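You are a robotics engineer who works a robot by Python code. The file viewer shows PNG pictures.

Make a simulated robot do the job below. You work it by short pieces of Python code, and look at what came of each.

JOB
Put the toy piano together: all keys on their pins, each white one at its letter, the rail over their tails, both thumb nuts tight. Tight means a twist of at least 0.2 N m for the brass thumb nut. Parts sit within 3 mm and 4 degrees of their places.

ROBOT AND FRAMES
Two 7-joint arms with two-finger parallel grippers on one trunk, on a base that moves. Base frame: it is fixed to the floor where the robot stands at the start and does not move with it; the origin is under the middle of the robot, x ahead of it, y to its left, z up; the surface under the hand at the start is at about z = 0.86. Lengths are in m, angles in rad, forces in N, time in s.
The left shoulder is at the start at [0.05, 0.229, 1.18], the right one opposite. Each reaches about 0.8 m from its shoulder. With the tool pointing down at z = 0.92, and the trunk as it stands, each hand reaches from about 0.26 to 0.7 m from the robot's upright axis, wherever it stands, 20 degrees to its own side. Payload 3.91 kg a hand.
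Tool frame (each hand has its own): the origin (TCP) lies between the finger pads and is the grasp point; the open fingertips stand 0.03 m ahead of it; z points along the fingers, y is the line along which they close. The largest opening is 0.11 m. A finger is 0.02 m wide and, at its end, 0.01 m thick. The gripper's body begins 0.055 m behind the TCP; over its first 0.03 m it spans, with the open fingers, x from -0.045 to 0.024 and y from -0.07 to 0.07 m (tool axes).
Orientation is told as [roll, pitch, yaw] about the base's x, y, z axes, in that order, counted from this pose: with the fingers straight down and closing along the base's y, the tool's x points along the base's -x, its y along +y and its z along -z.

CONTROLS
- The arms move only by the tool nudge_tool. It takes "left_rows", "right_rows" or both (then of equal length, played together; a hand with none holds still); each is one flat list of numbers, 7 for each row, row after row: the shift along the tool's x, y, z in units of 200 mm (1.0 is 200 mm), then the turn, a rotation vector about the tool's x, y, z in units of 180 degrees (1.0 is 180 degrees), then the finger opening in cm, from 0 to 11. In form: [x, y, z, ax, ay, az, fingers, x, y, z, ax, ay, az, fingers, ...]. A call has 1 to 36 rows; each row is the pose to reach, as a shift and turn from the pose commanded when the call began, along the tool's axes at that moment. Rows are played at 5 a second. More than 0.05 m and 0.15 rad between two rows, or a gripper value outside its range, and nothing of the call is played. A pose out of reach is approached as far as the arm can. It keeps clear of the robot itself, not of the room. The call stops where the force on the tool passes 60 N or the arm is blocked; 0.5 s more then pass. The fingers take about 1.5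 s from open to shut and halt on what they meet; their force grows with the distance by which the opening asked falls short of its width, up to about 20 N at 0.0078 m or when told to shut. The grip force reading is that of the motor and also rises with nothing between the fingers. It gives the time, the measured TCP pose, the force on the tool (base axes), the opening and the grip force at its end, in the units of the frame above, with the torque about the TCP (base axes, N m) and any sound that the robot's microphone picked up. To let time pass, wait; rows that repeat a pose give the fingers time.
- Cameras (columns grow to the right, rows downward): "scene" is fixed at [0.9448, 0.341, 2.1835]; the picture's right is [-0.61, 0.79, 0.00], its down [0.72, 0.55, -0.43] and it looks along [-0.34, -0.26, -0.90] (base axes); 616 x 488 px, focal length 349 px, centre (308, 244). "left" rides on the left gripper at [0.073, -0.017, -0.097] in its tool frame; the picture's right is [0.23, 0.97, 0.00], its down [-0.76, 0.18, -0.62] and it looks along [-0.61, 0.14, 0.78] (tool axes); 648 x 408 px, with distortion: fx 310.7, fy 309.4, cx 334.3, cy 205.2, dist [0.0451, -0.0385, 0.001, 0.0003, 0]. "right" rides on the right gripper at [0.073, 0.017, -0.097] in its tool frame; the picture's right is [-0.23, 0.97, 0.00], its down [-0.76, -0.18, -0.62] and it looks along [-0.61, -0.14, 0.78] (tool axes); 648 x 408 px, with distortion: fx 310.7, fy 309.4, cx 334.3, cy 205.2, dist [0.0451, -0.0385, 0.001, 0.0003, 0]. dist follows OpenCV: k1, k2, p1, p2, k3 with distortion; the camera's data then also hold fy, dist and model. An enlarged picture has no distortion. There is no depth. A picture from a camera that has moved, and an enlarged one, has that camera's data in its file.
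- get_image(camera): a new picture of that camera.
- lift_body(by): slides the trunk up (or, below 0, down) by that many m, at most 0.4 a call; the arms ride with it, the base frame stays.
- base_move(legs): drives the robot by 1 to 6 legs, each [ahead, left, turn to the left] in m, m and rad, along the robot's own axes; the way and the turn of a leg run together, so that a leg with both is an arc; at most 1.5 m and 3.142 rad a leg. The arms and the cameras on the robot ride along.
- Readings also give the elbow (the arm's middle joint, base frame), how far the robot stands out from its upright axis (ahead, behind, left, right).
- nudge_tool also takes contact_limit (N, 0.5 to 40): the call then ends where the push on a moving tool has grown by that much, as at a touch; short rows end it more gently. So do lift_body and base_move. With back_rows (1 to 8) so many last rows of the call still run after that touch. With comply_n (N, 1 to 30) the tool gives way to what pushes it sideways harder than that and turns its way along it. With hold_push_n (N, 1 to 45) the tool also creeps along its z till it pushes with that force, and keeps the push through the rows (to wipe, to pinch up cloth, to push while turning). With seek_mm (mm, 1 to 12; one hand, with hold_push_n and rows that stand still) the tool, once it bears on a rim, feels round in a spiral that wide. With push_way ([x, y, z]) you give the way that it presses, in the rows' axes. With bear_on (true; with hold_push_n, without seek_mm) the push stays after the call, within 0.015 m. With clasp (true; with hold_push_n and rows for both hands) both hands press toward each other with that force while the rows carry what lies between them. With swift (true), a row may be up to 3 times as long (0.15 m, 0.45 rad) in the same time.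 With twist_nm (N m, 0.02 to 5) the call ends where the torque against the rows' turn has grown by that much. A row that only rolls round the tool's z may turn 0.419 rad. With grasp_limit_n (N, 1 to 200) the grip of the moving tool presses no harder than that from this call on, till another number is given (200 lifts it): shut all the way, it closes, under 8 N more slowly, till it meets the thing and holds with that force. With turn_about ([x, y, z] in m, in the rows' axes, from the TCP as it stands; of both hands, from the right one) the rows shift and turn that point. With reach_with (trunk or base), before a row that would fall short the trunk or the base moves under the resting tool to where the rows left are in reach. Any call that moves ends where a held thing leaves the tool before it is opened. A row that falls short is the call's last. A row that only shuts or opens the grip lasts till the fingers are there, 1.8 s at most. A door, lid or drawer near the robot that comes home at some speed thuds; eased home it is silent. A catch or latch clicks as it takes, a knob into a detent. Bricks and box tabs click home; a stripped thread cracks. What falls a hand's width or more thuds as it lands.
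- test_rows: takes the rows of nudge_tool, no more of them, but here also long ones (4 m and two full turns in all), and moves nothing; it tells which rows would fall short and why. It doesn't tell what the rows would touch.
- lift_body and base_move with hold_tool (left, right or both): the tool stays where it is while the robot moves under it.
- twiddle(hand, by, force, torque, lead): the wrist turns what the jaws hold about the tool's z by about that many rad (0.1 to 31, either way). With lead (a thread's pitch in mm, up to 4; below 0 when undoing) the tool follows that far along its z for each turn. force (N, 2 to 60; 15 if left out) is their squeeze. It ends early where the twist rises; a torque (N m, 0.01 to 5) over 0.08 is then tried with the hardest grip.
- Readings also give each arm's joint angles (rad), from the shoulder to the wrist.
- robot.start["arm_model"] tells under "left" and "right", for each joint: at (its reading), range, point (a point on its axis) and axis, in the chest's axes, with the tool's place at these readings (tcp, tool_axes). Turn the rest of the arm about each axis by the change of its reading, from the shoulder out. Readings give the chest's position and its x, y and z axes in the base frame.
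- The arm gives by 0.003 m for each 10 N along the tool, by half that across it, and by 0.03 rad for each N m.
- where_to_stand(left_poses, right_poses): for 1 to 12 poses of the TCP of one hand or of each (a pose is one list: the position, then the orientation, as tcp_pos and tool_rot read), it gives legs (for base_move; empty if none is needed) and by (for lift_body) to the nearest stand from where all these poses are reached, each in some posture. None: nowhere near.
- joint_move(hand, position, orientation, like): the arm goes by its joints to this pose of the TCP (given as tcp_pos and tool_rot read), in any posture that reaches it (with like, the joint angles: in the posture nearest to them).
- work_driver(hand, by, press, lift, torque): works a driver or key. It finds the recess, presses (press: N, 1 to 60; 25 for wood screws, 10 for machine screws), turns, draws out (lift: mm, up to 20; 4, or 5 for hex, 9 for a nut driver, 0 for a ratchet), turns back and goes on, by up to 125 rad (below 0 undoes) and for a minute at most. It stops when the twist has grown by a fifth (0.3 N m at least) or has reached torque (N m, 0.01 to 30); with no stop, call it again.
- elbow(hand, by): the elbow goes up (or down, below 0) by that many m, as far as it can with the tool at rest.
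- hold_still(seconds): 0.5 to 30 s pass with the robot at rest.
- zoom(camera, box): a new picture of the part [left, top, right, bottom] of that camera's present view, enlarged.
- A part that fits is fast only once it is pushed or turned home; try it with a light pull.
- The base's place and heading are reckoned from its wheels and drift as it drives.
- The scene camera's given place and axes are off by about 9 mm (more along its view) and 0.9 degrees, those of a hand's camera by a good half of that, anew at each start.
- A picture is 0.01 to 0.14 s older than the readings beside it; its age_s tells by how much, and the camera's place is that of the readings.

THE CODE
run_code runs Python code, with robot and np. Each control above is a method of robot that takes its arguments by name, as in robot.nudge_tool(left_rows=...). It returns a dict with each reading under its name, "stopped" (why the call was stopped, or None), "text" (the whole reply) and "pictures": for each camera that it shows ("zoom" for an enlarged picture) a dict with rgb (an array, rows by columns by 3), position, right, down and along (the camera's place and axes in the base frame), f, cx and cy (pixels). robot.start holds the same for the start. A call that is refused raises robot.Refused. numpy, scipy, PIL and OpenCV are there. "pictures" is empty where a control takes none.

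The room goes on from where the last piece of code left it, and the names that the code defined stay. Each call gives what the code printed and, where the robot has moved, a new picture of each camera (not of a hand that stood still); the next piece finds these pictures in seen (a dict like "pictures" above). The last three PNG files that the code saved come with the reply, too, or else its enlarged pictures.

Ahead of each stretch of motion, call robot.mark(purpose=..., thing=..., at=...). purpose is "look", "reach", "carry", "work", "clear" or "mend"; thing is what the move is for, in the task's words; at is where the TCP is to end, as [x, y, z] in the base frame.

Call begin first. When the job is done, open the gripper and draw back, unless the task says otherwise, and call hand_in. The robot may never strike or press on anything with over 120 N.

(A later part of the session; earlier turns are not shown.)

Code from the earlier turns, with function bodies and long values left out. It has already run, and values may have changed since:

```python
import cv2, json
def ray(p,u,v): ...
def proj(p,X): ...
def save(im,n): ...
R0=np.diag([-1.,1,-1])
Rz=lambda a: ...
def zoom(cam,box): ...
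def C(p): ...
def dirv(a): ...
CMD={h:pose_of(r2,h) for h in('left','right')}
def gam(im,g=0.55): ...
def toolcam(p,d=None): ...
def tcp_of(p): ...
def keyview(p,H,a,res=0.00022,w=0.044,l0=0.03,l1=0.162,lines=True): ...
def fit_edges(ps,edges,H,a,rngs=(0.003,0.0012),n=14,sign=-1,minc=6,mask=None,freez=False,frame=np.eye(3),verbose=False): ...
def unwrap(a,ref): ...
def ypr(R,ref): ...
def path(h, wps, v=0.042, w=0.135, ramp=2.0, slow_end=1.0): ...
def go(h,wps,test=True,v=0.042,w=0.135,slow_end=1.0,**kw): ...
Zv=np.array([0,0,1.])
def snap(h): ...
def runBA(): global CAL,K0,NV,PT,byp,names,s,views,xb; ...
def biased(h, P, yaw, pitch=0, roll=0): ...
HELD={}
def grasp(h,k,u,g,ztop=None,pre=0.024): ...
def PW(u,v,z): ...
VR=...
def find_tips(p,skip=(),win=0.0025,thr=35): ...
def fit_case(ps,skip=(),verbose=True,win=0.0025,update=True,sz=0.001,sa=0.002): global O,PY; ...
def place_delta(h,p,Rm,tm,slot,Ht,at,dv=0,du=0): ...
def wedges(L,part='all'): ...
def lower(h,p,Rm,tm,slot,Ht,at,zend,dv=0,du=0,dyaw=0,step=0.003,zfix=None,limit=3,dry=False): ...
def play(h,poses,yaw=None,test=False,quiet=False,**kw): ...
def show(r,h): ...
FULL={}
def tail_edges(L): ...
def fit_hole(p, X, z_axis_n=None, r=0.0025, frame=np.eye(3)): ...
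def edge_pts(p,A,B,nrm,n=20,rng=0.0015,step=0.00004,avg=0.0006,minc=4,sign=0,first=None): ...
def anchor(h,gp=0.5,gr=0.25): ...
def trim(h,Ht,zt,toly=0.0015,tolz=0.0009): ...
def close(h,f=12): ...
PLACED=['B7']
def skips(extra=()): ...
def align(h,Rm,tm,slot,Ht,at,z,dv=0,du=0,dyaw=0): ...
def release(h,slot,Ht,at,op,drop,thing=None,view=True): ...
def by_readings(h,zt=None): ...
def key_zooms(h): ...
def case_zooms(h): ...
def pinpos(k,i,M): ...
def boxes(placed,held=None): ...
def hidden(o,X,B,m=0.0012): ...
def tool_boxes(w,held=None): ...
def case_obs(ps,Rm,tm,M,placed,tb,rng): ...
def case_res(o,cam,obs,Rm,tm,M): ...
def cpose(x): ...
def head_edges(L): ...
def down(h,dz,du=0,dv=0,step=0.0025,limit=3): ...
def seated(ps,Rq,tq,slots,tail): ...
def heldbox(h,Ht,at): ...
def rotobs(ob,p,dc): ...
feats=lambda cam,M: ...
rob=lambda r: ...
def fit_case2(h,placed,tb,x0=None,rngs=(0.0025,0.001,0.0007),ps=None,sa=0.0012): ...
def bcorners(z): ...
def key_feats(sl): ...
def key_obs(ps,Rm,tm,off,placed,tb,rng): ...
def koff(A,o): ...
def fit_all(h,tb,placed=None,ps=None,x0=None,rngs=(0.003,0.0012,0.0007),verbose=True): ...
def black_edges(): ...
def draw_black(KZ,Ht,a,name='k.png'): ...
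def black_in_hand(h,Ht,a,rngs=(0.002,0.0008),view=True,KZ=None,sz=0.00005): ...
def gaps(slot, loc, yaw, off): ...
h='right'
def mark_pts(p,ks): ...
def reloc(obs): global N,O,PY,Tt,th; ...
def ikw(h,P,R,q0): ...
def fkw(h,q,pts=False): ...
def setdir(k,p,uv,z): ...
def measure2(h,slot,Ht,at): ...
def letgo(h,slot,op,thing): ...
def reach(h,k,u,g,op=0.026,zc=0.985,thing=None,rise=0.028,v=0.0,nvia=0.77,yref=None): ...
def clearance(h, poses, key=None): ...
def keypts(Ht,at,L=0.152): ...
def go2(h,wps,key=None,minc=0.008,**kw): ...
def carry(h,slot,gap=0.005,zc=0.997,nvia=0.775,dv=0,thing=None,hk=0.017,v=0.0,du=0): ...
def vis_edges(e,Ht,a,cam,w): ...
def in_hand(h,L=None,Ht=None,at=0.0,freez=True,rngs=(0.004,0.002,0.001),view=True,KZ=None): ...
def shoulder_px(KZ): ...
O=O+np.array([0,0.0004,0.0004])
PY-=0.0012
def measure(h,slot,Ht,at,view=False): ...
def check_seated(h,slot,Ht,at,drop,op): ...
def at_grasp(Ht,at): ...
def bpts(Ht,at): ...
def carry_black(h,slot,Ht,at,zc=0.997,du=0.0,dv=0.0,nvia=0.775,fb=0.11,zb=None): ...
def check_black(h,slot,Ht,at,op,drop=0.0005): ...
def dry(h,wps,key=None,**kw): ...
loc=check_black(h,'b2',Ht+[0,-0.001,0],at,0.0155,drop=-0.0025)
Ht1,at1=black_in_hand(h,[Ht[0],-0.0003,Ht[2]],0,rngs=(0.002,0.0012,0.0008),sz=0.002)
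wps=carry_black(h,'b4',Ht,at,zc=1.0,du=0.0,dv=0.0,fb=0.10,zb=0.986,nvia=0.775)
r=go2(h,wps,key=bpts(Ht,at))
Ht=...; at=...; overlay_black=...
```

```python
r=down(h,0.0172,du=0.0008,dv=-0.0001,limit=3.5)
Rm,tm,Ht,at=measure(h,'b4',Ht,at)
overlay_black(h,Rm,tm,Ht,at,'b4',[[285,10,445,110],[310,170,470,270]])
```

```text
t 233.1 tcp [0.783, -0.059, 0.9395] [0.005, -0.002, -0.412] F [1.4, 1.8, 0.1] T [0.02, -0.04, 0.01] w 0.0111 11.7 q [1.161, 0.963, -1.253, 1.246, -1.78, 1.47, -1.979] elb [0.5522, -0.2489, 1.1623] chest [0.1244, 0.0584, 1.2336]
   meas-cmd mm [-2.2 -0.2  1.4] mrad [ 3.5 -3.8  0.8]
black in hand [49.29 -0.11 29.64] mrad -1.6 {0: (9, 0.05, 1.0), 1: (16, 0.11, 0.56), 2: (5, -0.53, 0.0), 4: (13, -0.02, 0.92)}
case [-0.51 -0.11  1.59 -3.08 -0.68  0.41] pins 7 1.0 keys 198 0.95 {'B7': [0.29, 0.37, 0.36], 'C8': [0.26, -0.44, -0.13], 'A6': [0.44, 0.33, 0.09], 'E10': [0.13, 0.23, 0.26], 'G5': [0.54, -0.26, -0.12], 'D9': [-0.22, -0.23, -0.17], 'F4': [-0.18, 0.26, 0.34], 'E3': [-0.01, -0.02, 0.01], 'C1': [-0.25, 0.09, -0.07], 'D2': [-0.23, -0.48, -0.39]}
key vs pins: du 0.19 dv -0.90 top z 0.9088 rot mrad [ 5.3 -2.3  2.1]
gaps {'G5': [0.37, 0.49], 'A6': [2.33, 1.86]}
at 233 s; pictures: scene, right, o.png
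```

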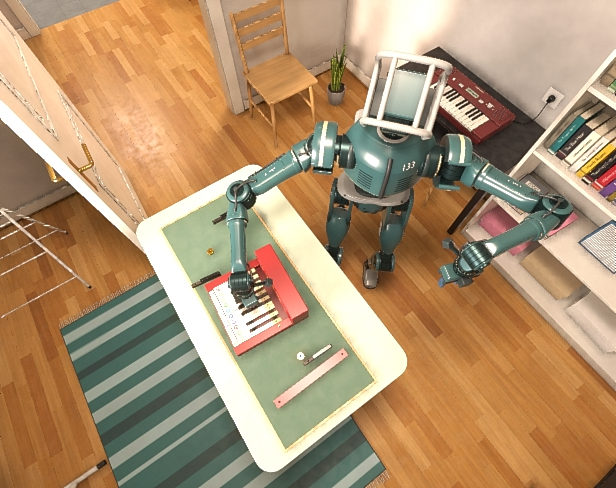

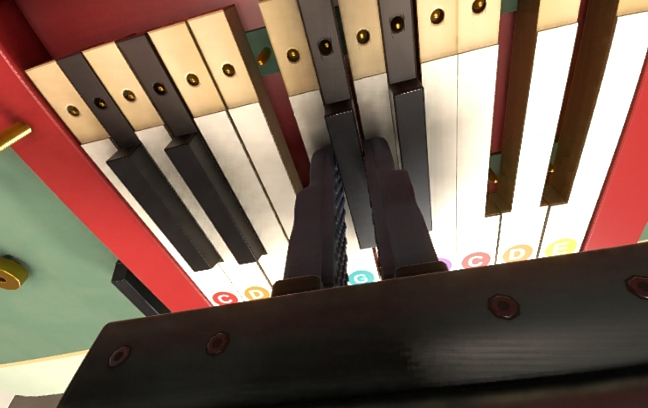

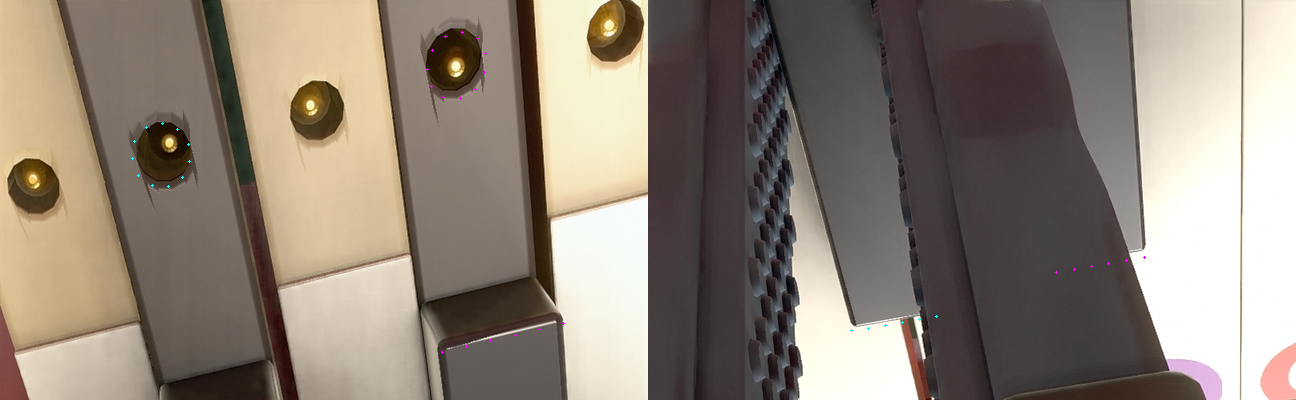

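```python
r=letgo(h,'b4',0.0155,'black key')
loc=check_black(h,'b4',Ht+[0,0.0005,0],at,0.0155,drop=0.0035)
Rq,tq,off,xq,_=fit_all(h,tool_boxes(0.0155),verbose=False)
overlay_black(h,Rq,tq,Ht+[0,0,1],at,'b4',[[285,10,445,110],[310,170,470,270]])
wps=reach(h,'Rb5',0.050,0.0085,op=0.022,zc=0.985,thing='black key',nvia=0.74,yref=PY)
print(HELD[h],[ (np.round(w[0],3),round(w[1],3),w[2]) for w in wps]);ps_=dry(h,wps)
print(robot.start['arm_model']['right'])
```

```text
t 234.3 tcp [0.7829, -0.0595, 0.9393] [0.005, -0.002, -0.412] F [-0.4, -0.4, -0.4] T [0.0, -0.03, -0.03] w 0.0148 0.1 q [1.159, 0.965, -1.253, 1.246, -1.78, 1.468, -1.979] elb [0.5522, -0.2489, 1.1623] chest [0.1243, 0.0583, 1.2336]
   > right_mean force: [0.27, 0.61, -0.05]
   meas-cmd mm [-2.4 -0.8  1.2] mrad [ 3.5 -3.9  0.5]
black in hand [48.92  0.39 35.14] mrad -3.7 {0: (9, 0.71, 0.0), 1: (16, 0.11, 0.31), 2: (7, 0.0, 0.71), 4: (22, 0.03, 1.0)}
key vs pins: du 0.67 dv -0.86 top z 0.9030 rot mrad [ 5.5 -2.6 -0.7]
{'k': 'Rb5', 'u': 0.05, 'g': 0.0085, 'tailcam': np.False_, 'zt': 0.0215} [(array([ 0.786, -0.059,  0.967]), np.float64(-0.413), 0.0155), (array([ 0.788, -0.073,  0.973]), np.float64(-0.416), 0.0155), (array([ 0.798, -0.161,  0.985]), np.float64(-0.433), 0.022), (array([ 0.809, -0.251,  0.973]), np.float64(-0.45), 0.022), (array([ 0.811, -0.263,  0.95 ]), np.float64(-0.453), 0.022), (array([ 0.811, -0.263,  0.92 ]), np.float64(-0.453), 0.022)]
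clearance 60 mm at row 0 of 10 [ 0.098 -0.003 -0.08 ]
every row is in reach
{'at': [-0.33859, 2.4391, 0.62971, 1.88181, -0.7676, 1.43606, -2.4583], 'range': [[-1.15192, 2.96706], [-0.40143, 2.56563], [-2.56563, 2.56563], [0.03491, 2.51327], [-2.86234, 2.86234], [-2.00713, 2.00713], [-3.00197, 3.00197]], 'point': [[0.05, -0.1646, 0.0], [0.05, -0.229, 0.0], [0.0736, -0.2891, 0.067], [0.1464, -0.4203, 0.225], [0.2304, -0.3698, 0.2264], [0.3872, -0.2421, 0.199], [0.3872, -0.2421, 0.144]], 'axis': [[0.0, -1.0, 0.0], [-0.9432, 0.0, 0.3322], [0.2535, -0.6461, 0.7199], [-0.3821, 0.6169, 0.6881], [0.7685, 0.6257, -0.1342], [-0.6314, 0.7755, 0.0001], [0.0, 0.0001, -1.0]], 'slides': [False, False, False, False, False, False, False], 'tcp': [0.3872, -0.2421, 0.009], 'tool_axes': [[-1.0, -0.0001, 0.0], [-0.0001, 1.0, 0.0001], [0.0, 0.0001, -1.0]]}
at 234 s; pictures: scene, right, k.png, o.png
```

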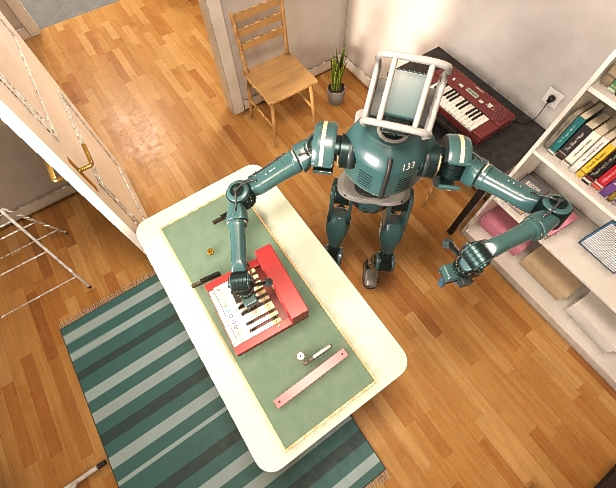

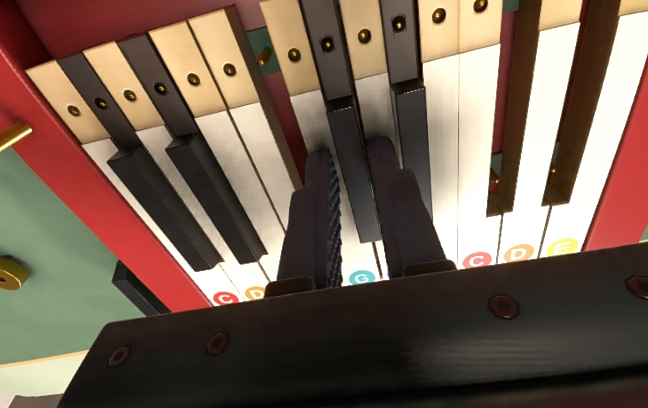

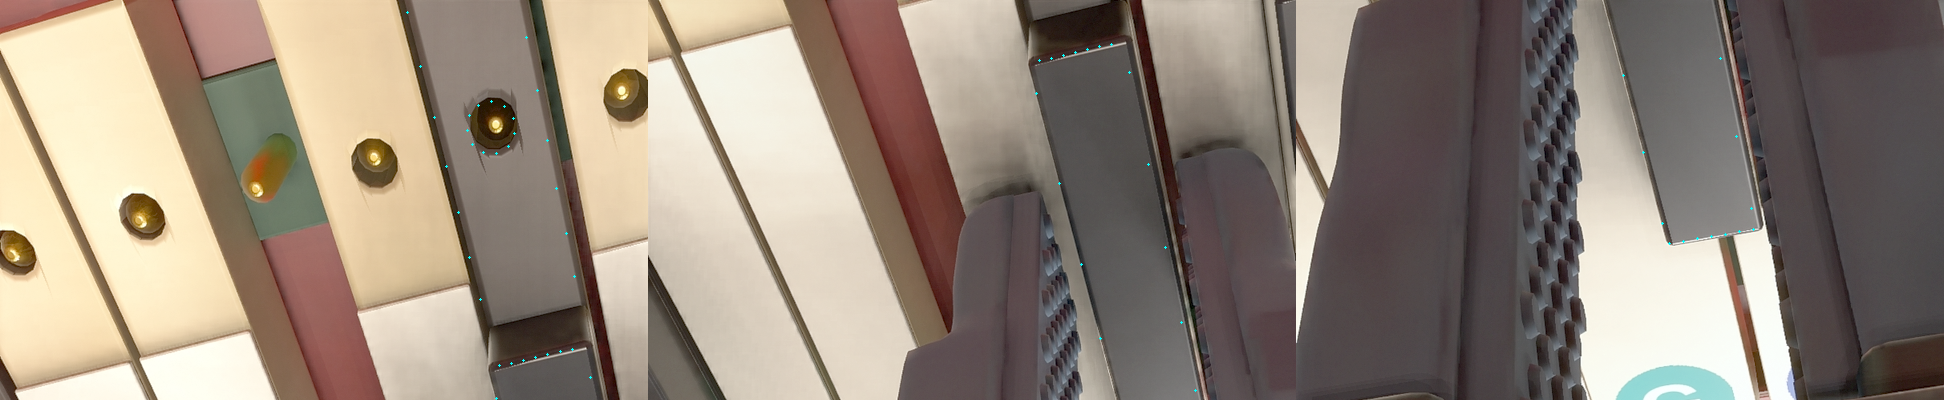

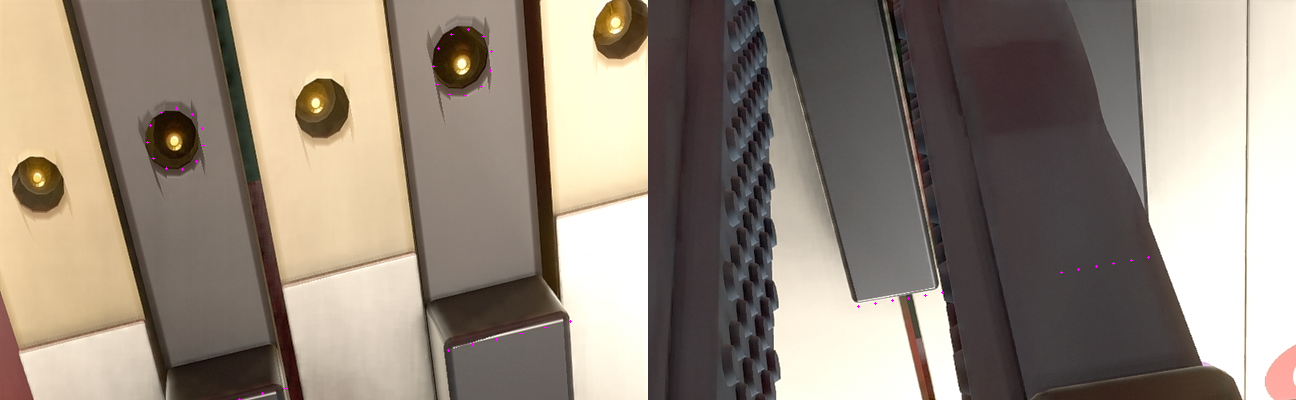

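```python
wps=reach(h,'Rb5',0.050,0.0085,op=0.022,zc=0.985,thing='black key',nvia=0.74,yref=PY)
print(((wps[-1][0]-O)@Rz(PY)))
r=go2(h,wps)
if r:
    Ht=by_readings(h)
    Ht,at=black_in_hand(h,Ht+[0,0,0.0007],np.pi,rngs=(0.003,0.0015,0.0008),sz=0.002);print(at_grasp(Ht,at))
```

```text
[ 0.15578774 -0.17701927  0.9197    ]
clearance 60 mm at row 0 of 10 [ 0.098 -0.003 -0.08 ]
t 236.7 tcp [0.8083, -0.2605, 0.9195] [0.0, -0.003, -0.45] F [0.0, 0.6, 0.2] T [0.03, 0.01, -0.01] w 0.0225 0.1 q [1.059, 1.178, -1.208, 0.932, -1.656, 1.363, -2.468] elb [0.5179, -0.3066, 1.1719] chest [0.1244, 0.0583, 1.2336]
   meas-cmd mm [-2.5  2.6  1.1] mrad [-1.8 -3.   3. ]
by readings [-53.26  -1.4   34.74]
black in hand [-5.063e+01 -2.000e-02  3.499e+01] mrad -5.4 {0: (9, 0.05, 0.67), 1: (16, -0.18, 0.44), 2: (7, -0.04, 0.86), 3: (7, -0.0, 1.0), 4: (23, 0.0, 0.83)}
[0.         0.00025424 0.03499246]
at 237 s; pictures: scene, right, k.png
```

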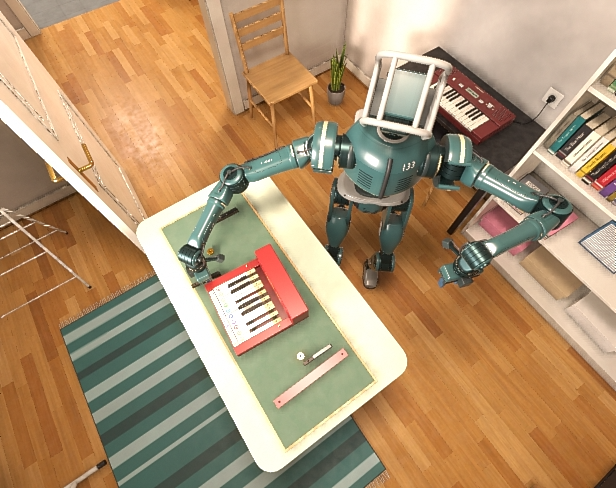

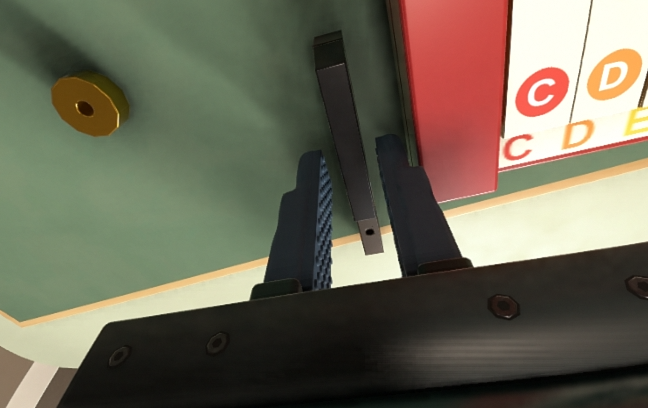

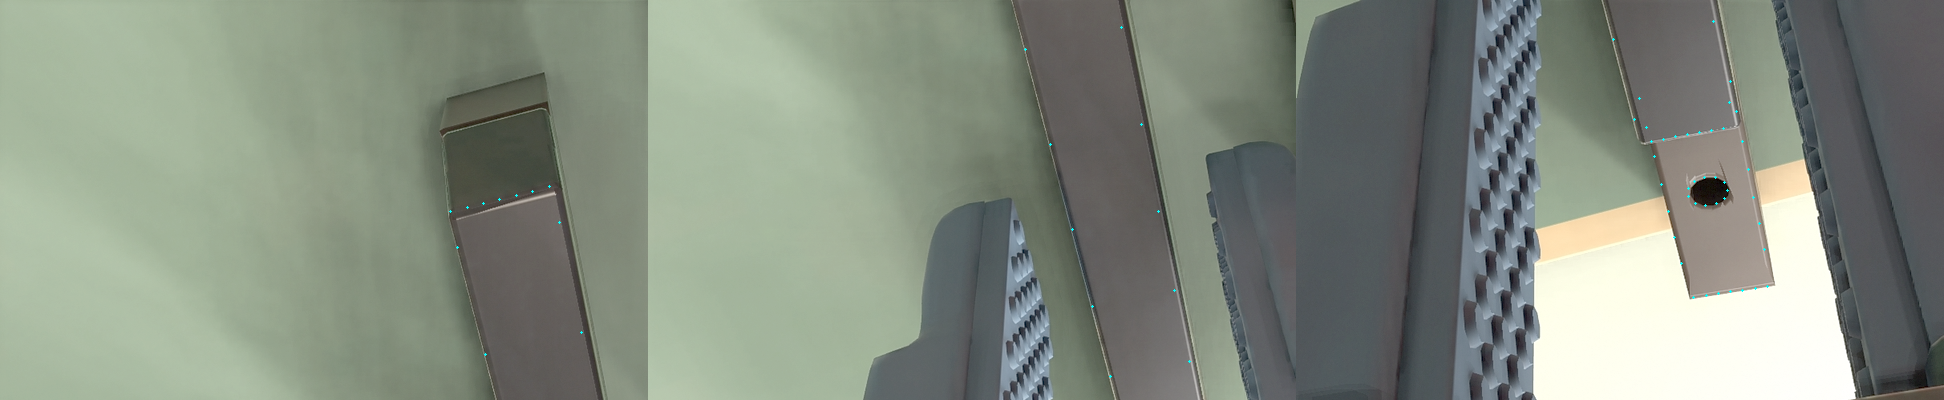

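```python
r=close(h)
Ht1,at1=black_in_hand(h,[Ht[0],-0.0003,Ht[2]],np.pi,rngs=(0.002,0.0012,0.0008),sz=0.002)
Ht,at=black_in_hand(h,[Ht1[0],Ht1[1],(Ht1[2]+Ht[2])/2],at1,rngs=(0.0012,0.0008))
def clear_low(h,poses,key):
    # held part against the cheeks and the black caps, on a finer path
    B=[((-0.047,s*0.1355-0.0145,0.8),(0.185,s*0.1355+0.0145,0.907)) for s in(1,-1)]+[((0.02,VR[s]-.0055,0.8),(0.1,VR[s]+.0055,0.917)) for s in PLACED if s[0]=='b']
    out=[];seq=[CMD[h]]+[p[:2] for p in poses];pts=np.array(key)
    for A,Bq in zip(seq[:-1],seq[1:]):
        m=9
        for f in(0.5,1):
            X=((1-f)*(A[0]+pts@A[1].T)+f*(Bq[0]+pts@Bq[1].T)-O)@Rz(PY)
            m=min(m,min(np.linalg.norm(np.maximum(np.maximum(lo-X,X-hi),0),axis=1).min() for lo,hi in B))
        out.append(int(m*1e3))
    print('low clearance',out)
wps=carry_black(h,'b3',Ht,at,zc=1.0,du=-0.0005,dv=0.0,fb=0.10,zb=0.992,nvia=0.775)
ps_=dry(h,wps,bpts(Ht,at));clear_low(h,ps_,bpts(Ht,at))
```

```text
t 238.0 tcp [0.8085, -0.2615, 0.9208] [0.0, -0.003, -0.45] F [0.1, 1.1, -0.3] T [0.01, 0.0, 0.02] w 0.0111 9.9 q [1.061, 1.178, -1.208, 0.93, -1.658, 1.365, -2.471] elb [0.519, -0.3059, 1.173] chest [0.1244, 0.0583, 1.2336]
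   > right_mean force: [0.14, 0.27, 0.14]
   meas-cmd mm [-0.6  1.7  1.9] mrad [-1.7 -3.7  2.5]
black in hand [-50.44  -0.28  35.89] mrad 0.2 {0: (9, -0.0, 0.67), 1: (11, -0.32, 0.18), 2: (6, -0.01, 0.83), 3: (7, -0.0, 1.0), 4: (17, -0.0, 0.82)}
black in hand [-50.34  -0.22  35.46] mrad 0.2 {0: (9, -0.0, 0.67), 1: (11, -0.37, 0.36), 2: (6, -0.29, 0.17), 3: (7, -0.02, 1.0), 4: (17, 0.0, 0.88)}
clearance 27 mm at row 27 of 28 [-0.069 -0.006  0.051]
every row is in reach
low clearance [19, 15, 15, 23, 27, 24, 23, 25, 27, 28, 29, 30, 30, 31, 31, 30, 30, 30, 29, 29, 28, 27, 26, 26, 28, 20, 15, 15]
at 238 s; pictures: scene, right, k.png
```

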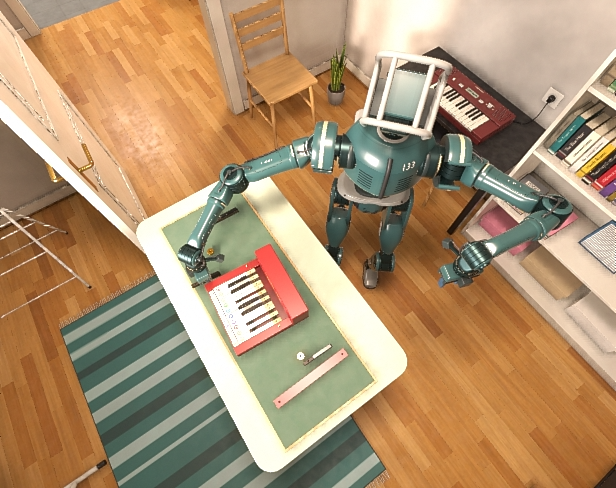

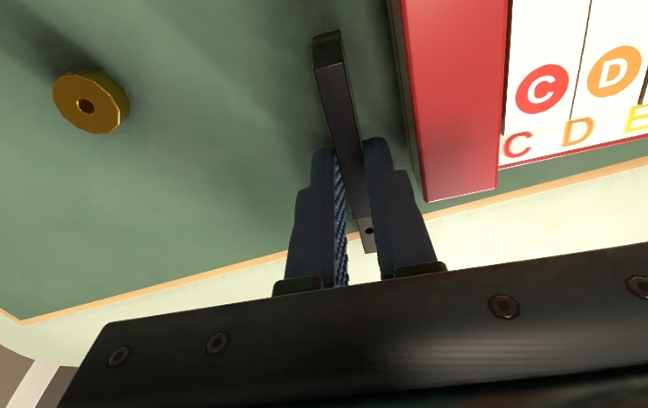

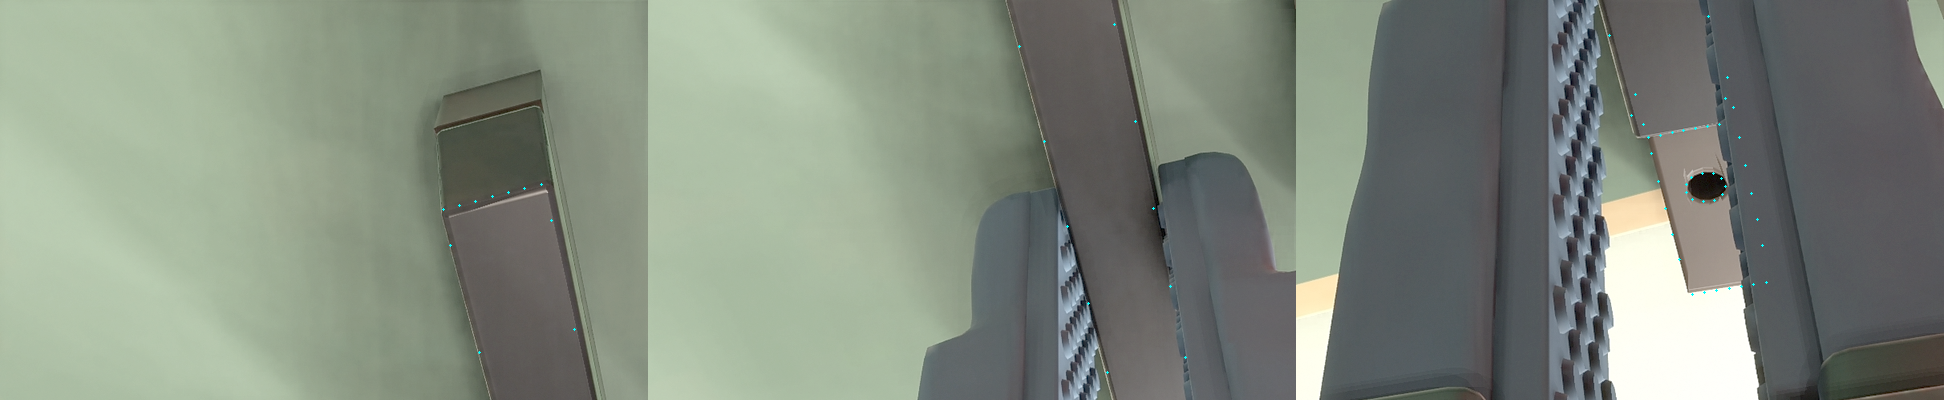

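```python
Ht=np.array([-0.05044,-0.00026,0.0358])
wps=carry_black(h,'b3',Ht,at,zc=1.0,du=-0.0005,dv=0.0,fb=0.10,zb=0.992,nvia=0.775)
r=go2(h,wps,key=bpts(Ht,at))
if r: Rm,tm,Ht,at=measure(h,'b3',Ht,at); save(zoom(h,[250,0,400,95])['rgb'],'z.png')
```

```text
clearance 27 mm at row 27 of 28 [-0.069 -0.006  0.052]
t 244.0 tcp [0.7721, -0.0824, 0.9635] [0.001, 0.002, 2.733] F [0.1, 0.7, -0.5] T [-0.03, 0.0, 0.01] w 0.011 11.5 q [1.143, 1.054, -1.182, 1.351, -1.778, 1.538, 1.162] elb [0.5381, -0.2728, 1.1673] chest [0.1243, 0.0599, 1.2303]
   meas-cmd mm [-1.8  0.6  1.4] mrad [-2.1 -1.1  4.3]
black in hand [-50.57  -0.25  35.84] mrad 1.8 {0: (9, -0.01, 1.0), 1: (11, -0.34, 0.36), 2: (6, -0.11, 1.0), 3: (7, -0.04, 1.0), 4: (17, 0.01, 1.0)}
case [ 0.62  0.87 -0.01 -1.57 -0.91  0.74] pins 2 0.5 keys 203 0.99 {'B7': [0.31, 0.35, 0.41], 'C8': [0.34, -0.12, -0.2], 'A6': [0.36, 0.07, 0.49], 'E10': [0.29, 0.57, 0.17], 'G5': [0.45, -0.33, -0.44], 'D9': [-0.57, -0.11, -0.23], 'F4': [-0.26, 0.4, 0.33], 'E3': [-0.0, -0.01, 0.0], 'C1': [-0.22, 0.03, 0.01], 'D2': [-0.19, -0.46, -0.41]}
key vs pins: du -2.47 dv -1.10 top z 0.9273 rot mrad [-0.9 -1.9  7.7]
gaps {'F4': [-0.54, 0.45], 'G5': [1.91, 0.9]}
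at 244 s; pictures: scene, right, z.png
```

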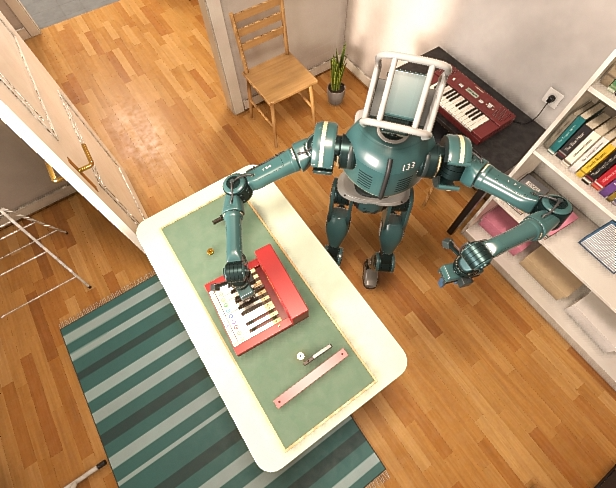

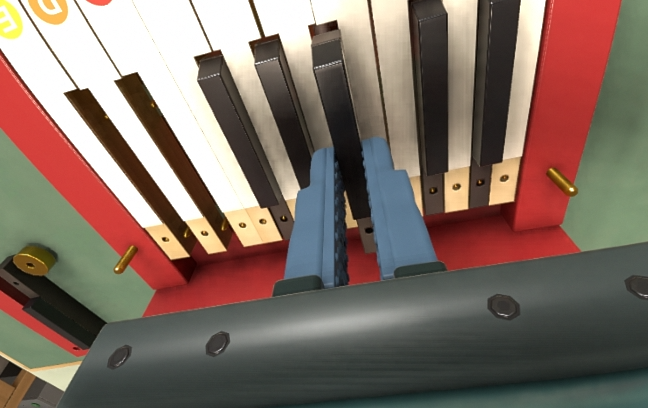

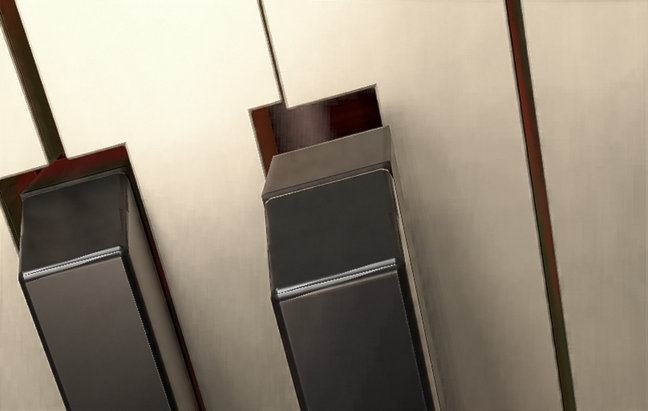

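```python
r=align(h,Rm,tm,'b3',Ht,at,0.9238,dv=0.0002,du=-0.0007,dyaw=0.001)
Rm,tm,Ht,at=measure(h,'b3',Ht,at); save(zoom(h,[250,0,400,95])['rgb'],'z.png')
```

```text
key vs pins: du -2.47 dv -1.10 top z 0.9273 rot mrad [-0.9 -1.9  7.7]
t 244.9 tcp [0.7722, -0.0816, 0.9585] [0.003, 0.002, 2.726] F [-0.1, 0.0, 0.6] T [0.03, -0.03, 0.05] w 0.011 12.0 q [1.136, 1.049, -1.183, 1.342, -1.782, 1.529, 1.168] elb [0.5362, -0.2711, 1.1652] chest [0.1243, 0.06, 1.2303]
   meas-cmd mm [-4.   0.7  0.2] mrad [-3.1 -1.2  3.8]
black in hand [-50.58  -0.26  35.88] mrad 1.9 {0: (9, -0.02, 1.0), 1: (11, -0.36, 0.27), 2: (6, -0.09, 1.0), 3: (7, -0.04, 1.0), 4: (17, 0.0, 1.0)}
case [-0.53  0.19 -0.45 -1.3  -0.72  0.61] pins 2 0.5 keys 198 0.99 {'B7': [0.3, 0.33, 0.42], 'C8': [0.32, -0.16, -0.19], 'A6': [0.35, 0.07, 0.48], 'E10': [0.26, 0.56, 0.19], 'G5': [0.44, -0.33, -0.48], 'D9': [-0.59, -0.13, -0.22], 'F4': [-0.28, 0.38, 0.33], 'E3': [-0.0, -0.0, -0.01], 'C1': [-0.19, 0.08, 0.02], 'D2': [-0.17, -0.45, -0.41]}
key vs pins: du -2.05 dv 0.37 top z 0.9231 rot mrad [-0.8 -3.   0.1]
gaps {'F4': [1.1, 1.16], 'G5': [0.31, 0.15]}
at 245 s; pictures: scene, right, z.png
```

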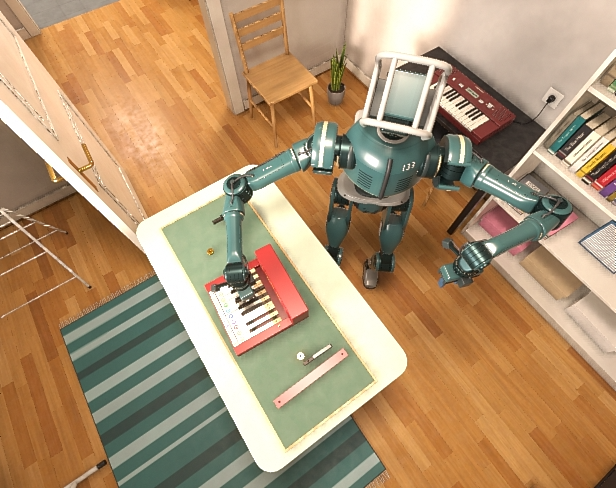

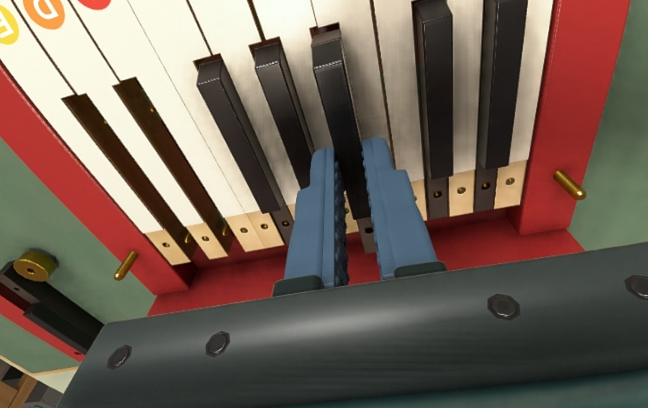

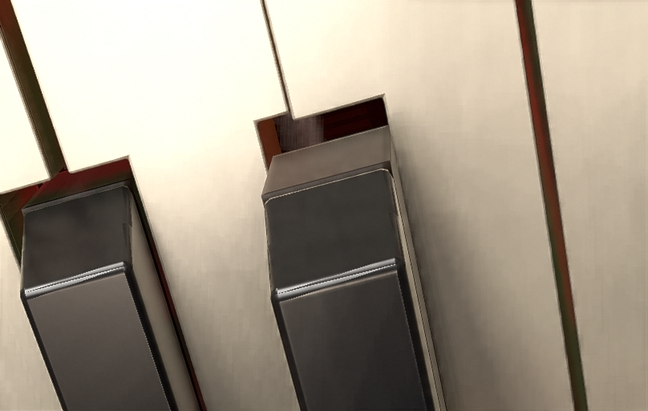

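```python
r=down(h,0.0182,du=0.001,dv=0.0,limit=3.5)
Rm,tm,Ht,at=measure(h,'b3',Ht,at,view=True)
```

```text
t 246.2 tcp [0.7736, -0.0835, 0.9582] [0.003, 0.002, 2.726] F [0.4, 0.5, 0.7] T [0.01, 0.05, -0.01] w 0.011 11.8 q [1.136, 1.045, -1.183, 1.332, -1.784, 1.525, 1.159] elb [0.5422, -0.2704, 1.1675] chest [0.1241, 0.06, 1.2302]
   > stopped in row 4 (right hand): the force on the tool changed by as much as was asked; the commanded pose now lies on the row's line, as far along as the tool got
   meas-cmd mm [-2.  -0.3 -0.1] mrad [-3.  -1.1  4.1]
black in hand [-50.66  -0.12  35.84] mrad 4.3 {0: (9, -0.02, 1.0), 1: (10, -0.42, 0.2), 2: (5, 0.03, 1.0), 3: (7, 0.04, 1.0), 4: (17, 0.02, 0.94)}
case [-0.03  0.69  0.68 -0.5  -0.61  0.57] pins 2 1.0 keys 200 0.99 {'B7': [0.33, 0.35, 0.45], 'C8': [0.34, -0.1, -0.2], 'A6': [0.38, 0.07, 0.46], 'E10': [0.28, 0.63, 0.2], 'G5': [0.48, -0.34, -0.48], 'D9': [-0.57, -0.07, -0.2], 'F4': [-0.21, 0.33, 0.35], 'E3': [-0.11, -0.01, -0.02], 'C1': [-0.2, 0.05, 0.01], 'D2': [-0.16, -0.46, -0.43]}
key vs pins: du -0.04 dv -0.29 top z 0.9216 rot mrad [-0.8 -2.6  2.2]
gaps {'F4': [0.46, 0.71], 'G5': [1.0, 0.59]}
at 246 s; pictures: scene, k.png
```

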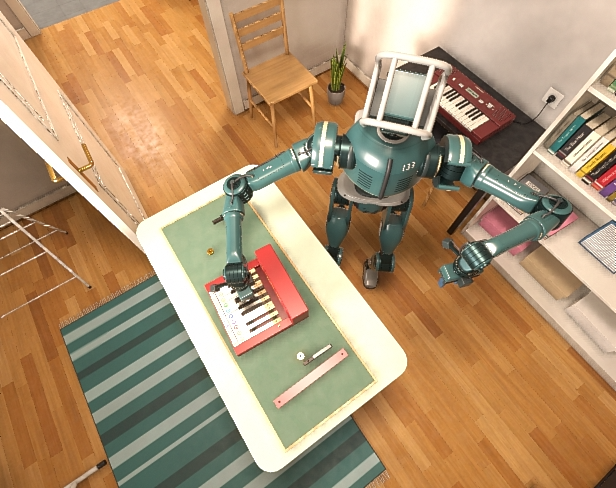

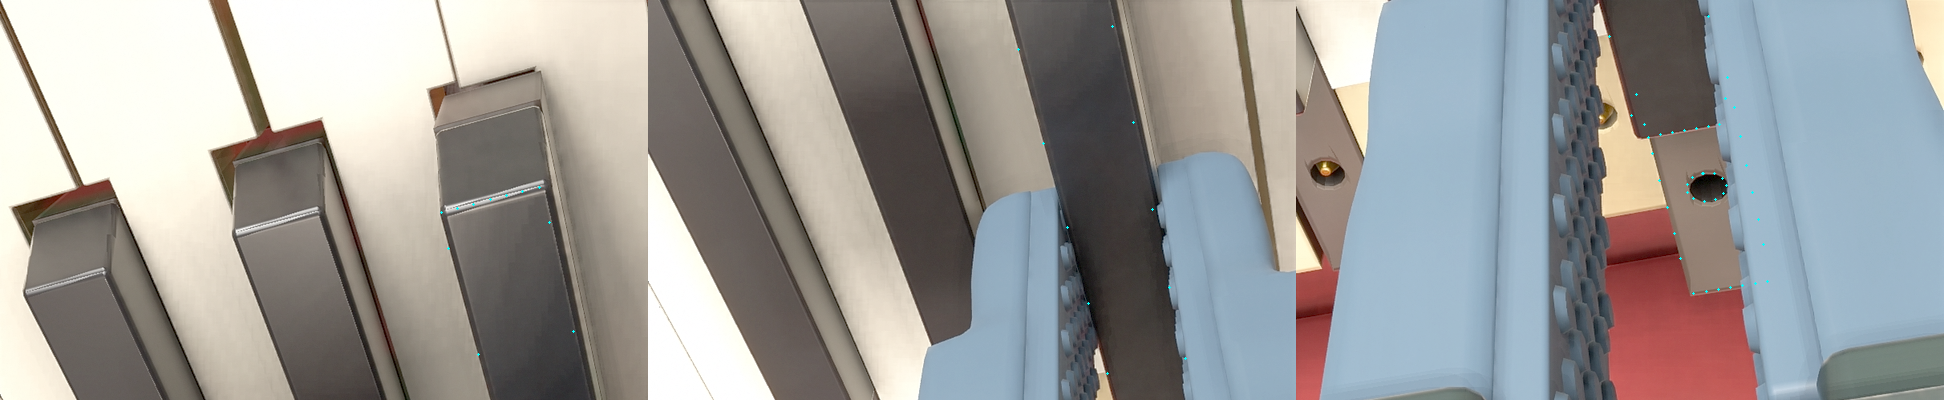

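```python
a=zoom(h,[295,10,375,60]);b=zoom(h,[335,205,415,255]);save(np.hstack([gam(a['rgb'],0.7),gam(b['rgb'],0.7)]),'z.png')
print(r['text'])
```

```text
time_s: 246.2
left_tcp_pos: [0.381, 0.4695, 1.1208]
left_tool_rot: [-0.002, -0.001, 0.873]
left_ft_force: [-1.0, 0.2, 0.6]
left_wrist_torque: [-0.03, 0.03, 0.02]
left_width: 0.0398
left_grasp_force: 0.1
left_joint angles: [1.841, 0.976, -1.641, 1.937, -1.375, 1.658, -1.798]
left_elbow: [0.1051, 0.5869, 1.2801]
right_tcp_pos: [0.7736, -0.0835, 0.9582]
right_tool_rot: [0.003, 0.002, 2.726]
right_ft_force: [0.4, 0.5, 0.7]
right_wrist_torque: [0.01, 0.05, -0.01]
right_width: 0.011
right_grasp_force: 11.8
right_joint angles: [1.136, 1.045, -1.183, 1.332, -1.784, 1.525, 1.159]
right_elbow: [0.5422, -0.2704, 1.1675]
right joints allow a turn about the tool's z of: [1.745, -4.189]
trunk travel left (down, up): [-0.451, 0.052]
robot x, y, heading: [0.125, 0.0549, 0.495]
stands out: [0.563, 0.295, 0.538, 0.552]
chest position: [0.1241, 0.06, 1.2302]
chest axes: [[0.8802, 0.4746, 0.0001], [-0.4746, 0.8802, -0.0001], [-0.0001, 0.0, 1.0]]
stops so far: 1
stopped in row 4 (right hand): the force on the tool changed by as much as was asked; the commanded pose now lies on the row's line, as far along as the tool got
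at 246 s; pictures: z.png
```

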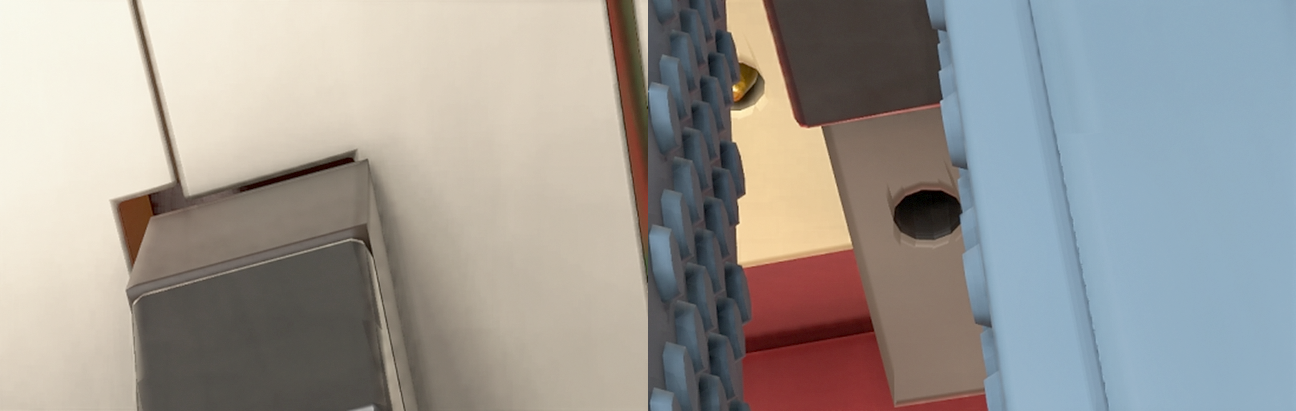

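```python
c=toolcam(a)
def tool_pt(c,u,v,z):
    d=ray(c,u,v)[0] if np.ndim(ray(c,u,v))>1 else ray(c,u,v); o=c['position']; return o+d*((z-o[2])/d[2])
zb=Ht[2]+0.016
for nm,(u,v),z in [('key bot L',(152,216),zb),('key bot R',(368,160),zb),('body top L',(127,290),Ht[2]),('body top R',(369,228),Ht[2]),('slot L',(110,200),zb),('slot R',(357,150),zb)]:
    print(nm,(tool_pt(c,u,v,z)*1e3).round(2))
c=toolcam(b)
for nm,(u,v),z in [('tail top L',(894-648,404),Ht[2]),('tail top L2',(823-648,127),Ht[2]),('hole',(927-648,215),Ht[2])]:
    print(nm,(tool_pt(c,u,v,z)*1e3).round(2))
```

```text
key bot L [50.24 -5.05 51.84]
key bot R [50.11  6.37 51.84]
body top L [50.1  -5.48 35.84]
body top R [49.97  6.11 35.84]
slot L [51.46 -6.95 51.84]
slot R [50.68  5.93 51.84]
tail top L [-69.77  -5.53  35.84]
tail top L2 [-41.06  -5.42  35.84]
hole [-50.96   0.16  35.84]
at 246 s; pictures: none, as the robot has not moved
```

```python
P,R=CMD[h];d=dirv(PY)*(-0.0006)+dirv(PY+np.pi/2)*0.0011
poses=[(P+d+Zv*0.0005,R,0),(P+d,R,0)]+[(P+d-Zv*z,R,0) for z in np.linspace(0,0.0163,8)[1:]]
r=play(h,poses,contact_limit=3.5)
Rm,tm,Ht,at=measure(h,'b3',Ht,at,view=True)
```

```text
t 247.6 tcp [0.7738, -0.0824, 0.9583] [0.003, 0.002, 2.726] F [-0.9, -1.0, -0.1] T [0.02, 0.02, 0.04] w 0.011 11.9 q [1.136, 1.042, -1.183, 1.335, -1.785, 1.527, 1.166] elb [0.5427, -0.2719, 1.1631] chest [0.1241, 0.06, 1.2302]
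   > stopped in row 4 (right hand): the force on the tool changed by as much as was asked; the commanded pose now lies on the row's line, as far along as the tool got
   meas-cmd mm [-2.3  0.1 -0. ] mrad [-3.2 -1.8  5. ]
black in hand [-50.67  -0.18  35.79] mrad 3.3 {0: (9, -0.02, 1.0), 1: (10, -0.42, 0.2), 2: (6, 0.04, 1.0), 3: (7, 0.05, 1.0), 4: (17, 0.0, 1.0)}
case [ 0.18  0.39  0.23  0.91 -0.66  0.41] pins 2 0.5 keys 205 0.99 {'B7': [0.28, 0.3, 0.43], 'C8': [0.3, -0.15, -0.2], 'A6': [0.32, 0.07, 0.48], 'E10': [0.22, 0.54, 0.22], 'G5': [0.43, -0.35, -0.48], 'D9': [-0.61, -0.15, -0.2], 'F4': [-0.29, 0.36, 0.28], 'E3': [-0.0, -0.02, -0.02], 'C1': [-0.17, 0.08, 0.02], 'D2': [-0.15, -0.46, -0.42]}
key vs pins: du -1.58 dv 1.38 top z 0.9218 rot mrad [-0.6 -4.   1.6]
gaps {'F4': [2.1, 2.36], 'G5': [-0.7, -1.01]}
at 248 s; pictures: scene, k.png
```

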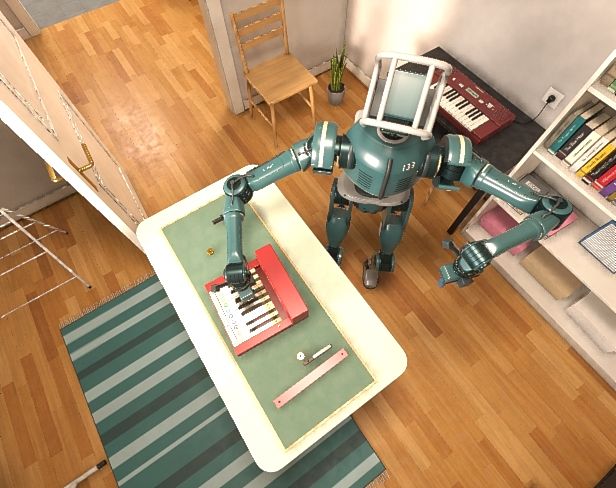

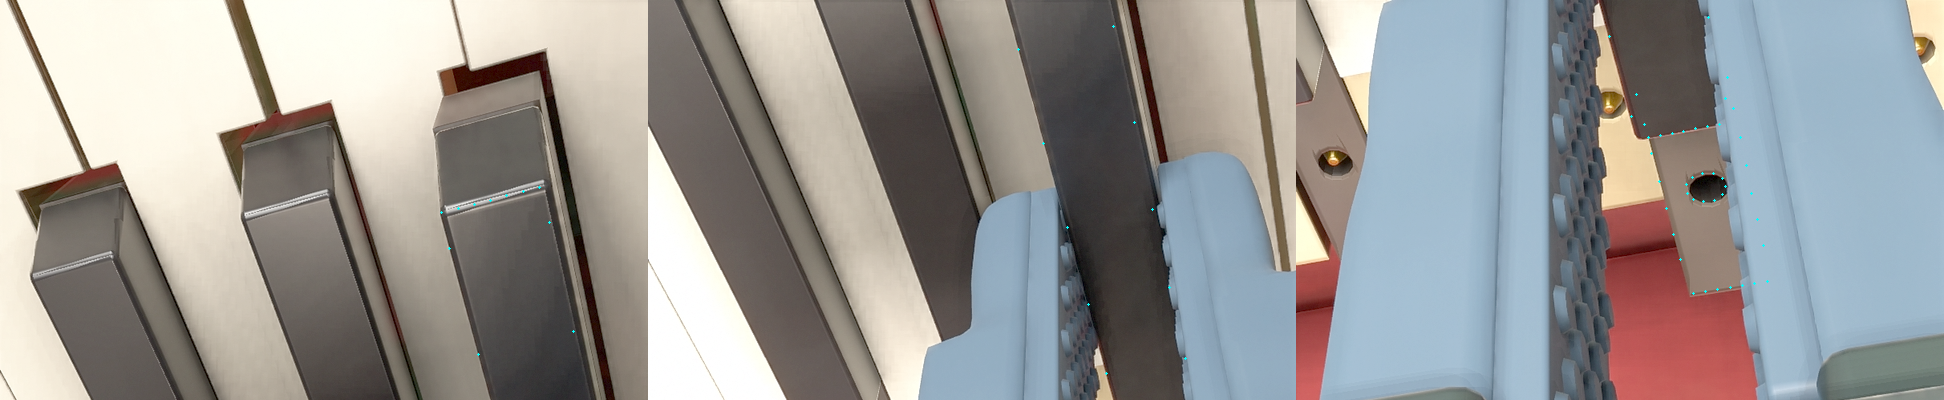

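```python
a=zoom(h,[295,10,375,60]);b=zoom(h,[335,205,415,255]);save(np.hstack([gam(a['rgb'],0.7),gam(b['rgb'],0.7)]),'z.png')
```

```text
at 248 s; pictures: z.png
```

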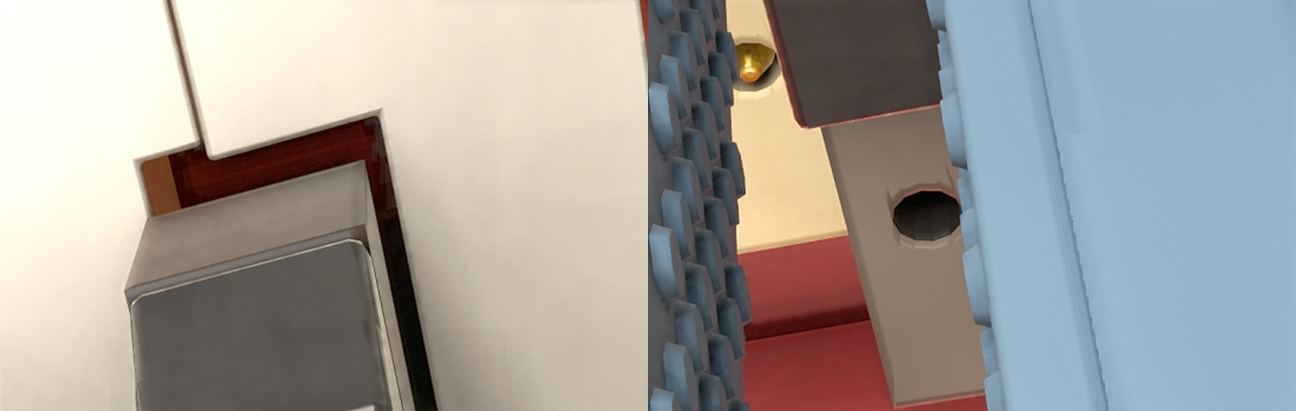

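```python
P,R=CMD[h];d=dirv(PY)*(0.0005)+dirv(PY+np.pi/2)*(-0.0005)
poses=[(P+d+Zv*0.0002,R,0),(P+d-Zv*0.0003,R,0),(P+d-Zv*0.0012,R,0)]+[(P+d-Zv*z,R,0) for z in np.linspace(0.0012,0.0165,8)[1:]]
r=play(h,poses,contact_limit=4)
Rm,tm,Ht,at=measure(h,'b3',Ht,at,view=True)
```

```text
t 249.0 tcp [0.7738, -0.0823, 0.9583] [0.003, 0.002, 2.726] F [-0.2, -0.1, -0.1] T [-0.01, -0.02, -0.04] w 0.011 12.0 q [1.134, 1.042, -1.182, 1.335, -1.785, 1.527, 1.166] elb [0.5386, -0.2706, 1.1644] chest [0.1242, 0.06, 1.2303]
   > stopped in row 4 (right hand): the force on the tool changed by as much as was asked; the commanded pose now lies on the row's line, as far along as the tool got
   meas-cmd mm [-2.3  0.2  0. ] mrad [-3.  -1.8  5.1]
black in hand [-50.65  -0.19  35.75] mrad 3.1 {0: (9, -0.02, 1.0), 1: (10, -0.42, 0.2), 2: (6, 0.03, 1.0), 3: (7, 0.04, 1.0), 4: (17, 0.0, 1.0)}
case [ 0.2   0.46  0.29  0.81 -0.74  0.41] pins 2 0.5 keys 206 0.99 {'B7': [0.27, 0.3, 0.44], 'C8': [0.29, -0.16, -0.19], 'A6': [0.32, 0.07, 0.48], 'E10': [0.22, 0.53, 0.22], 'G5': [0.42, -0.34, -0.48], 'D9': [-0.61, -0.16, -0.2], 'F4': [-0.29, 0.36, 0.28], 'E3': [-0.0, -0.04, -0.01], 'C1': [-0.17, 0.07, 0.02], 'D2': [-0.15, -0.46, -0.41]}
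key vs pins: du -1.60 dv 1.41 top z 0.9218 rot mrad [-0.3 -3.8  1.7]
gaps {'F4': [2.12, 2.4], 'G5': [-0.71, -1.05]}
at 249 s; pictures: scene, k.png
```

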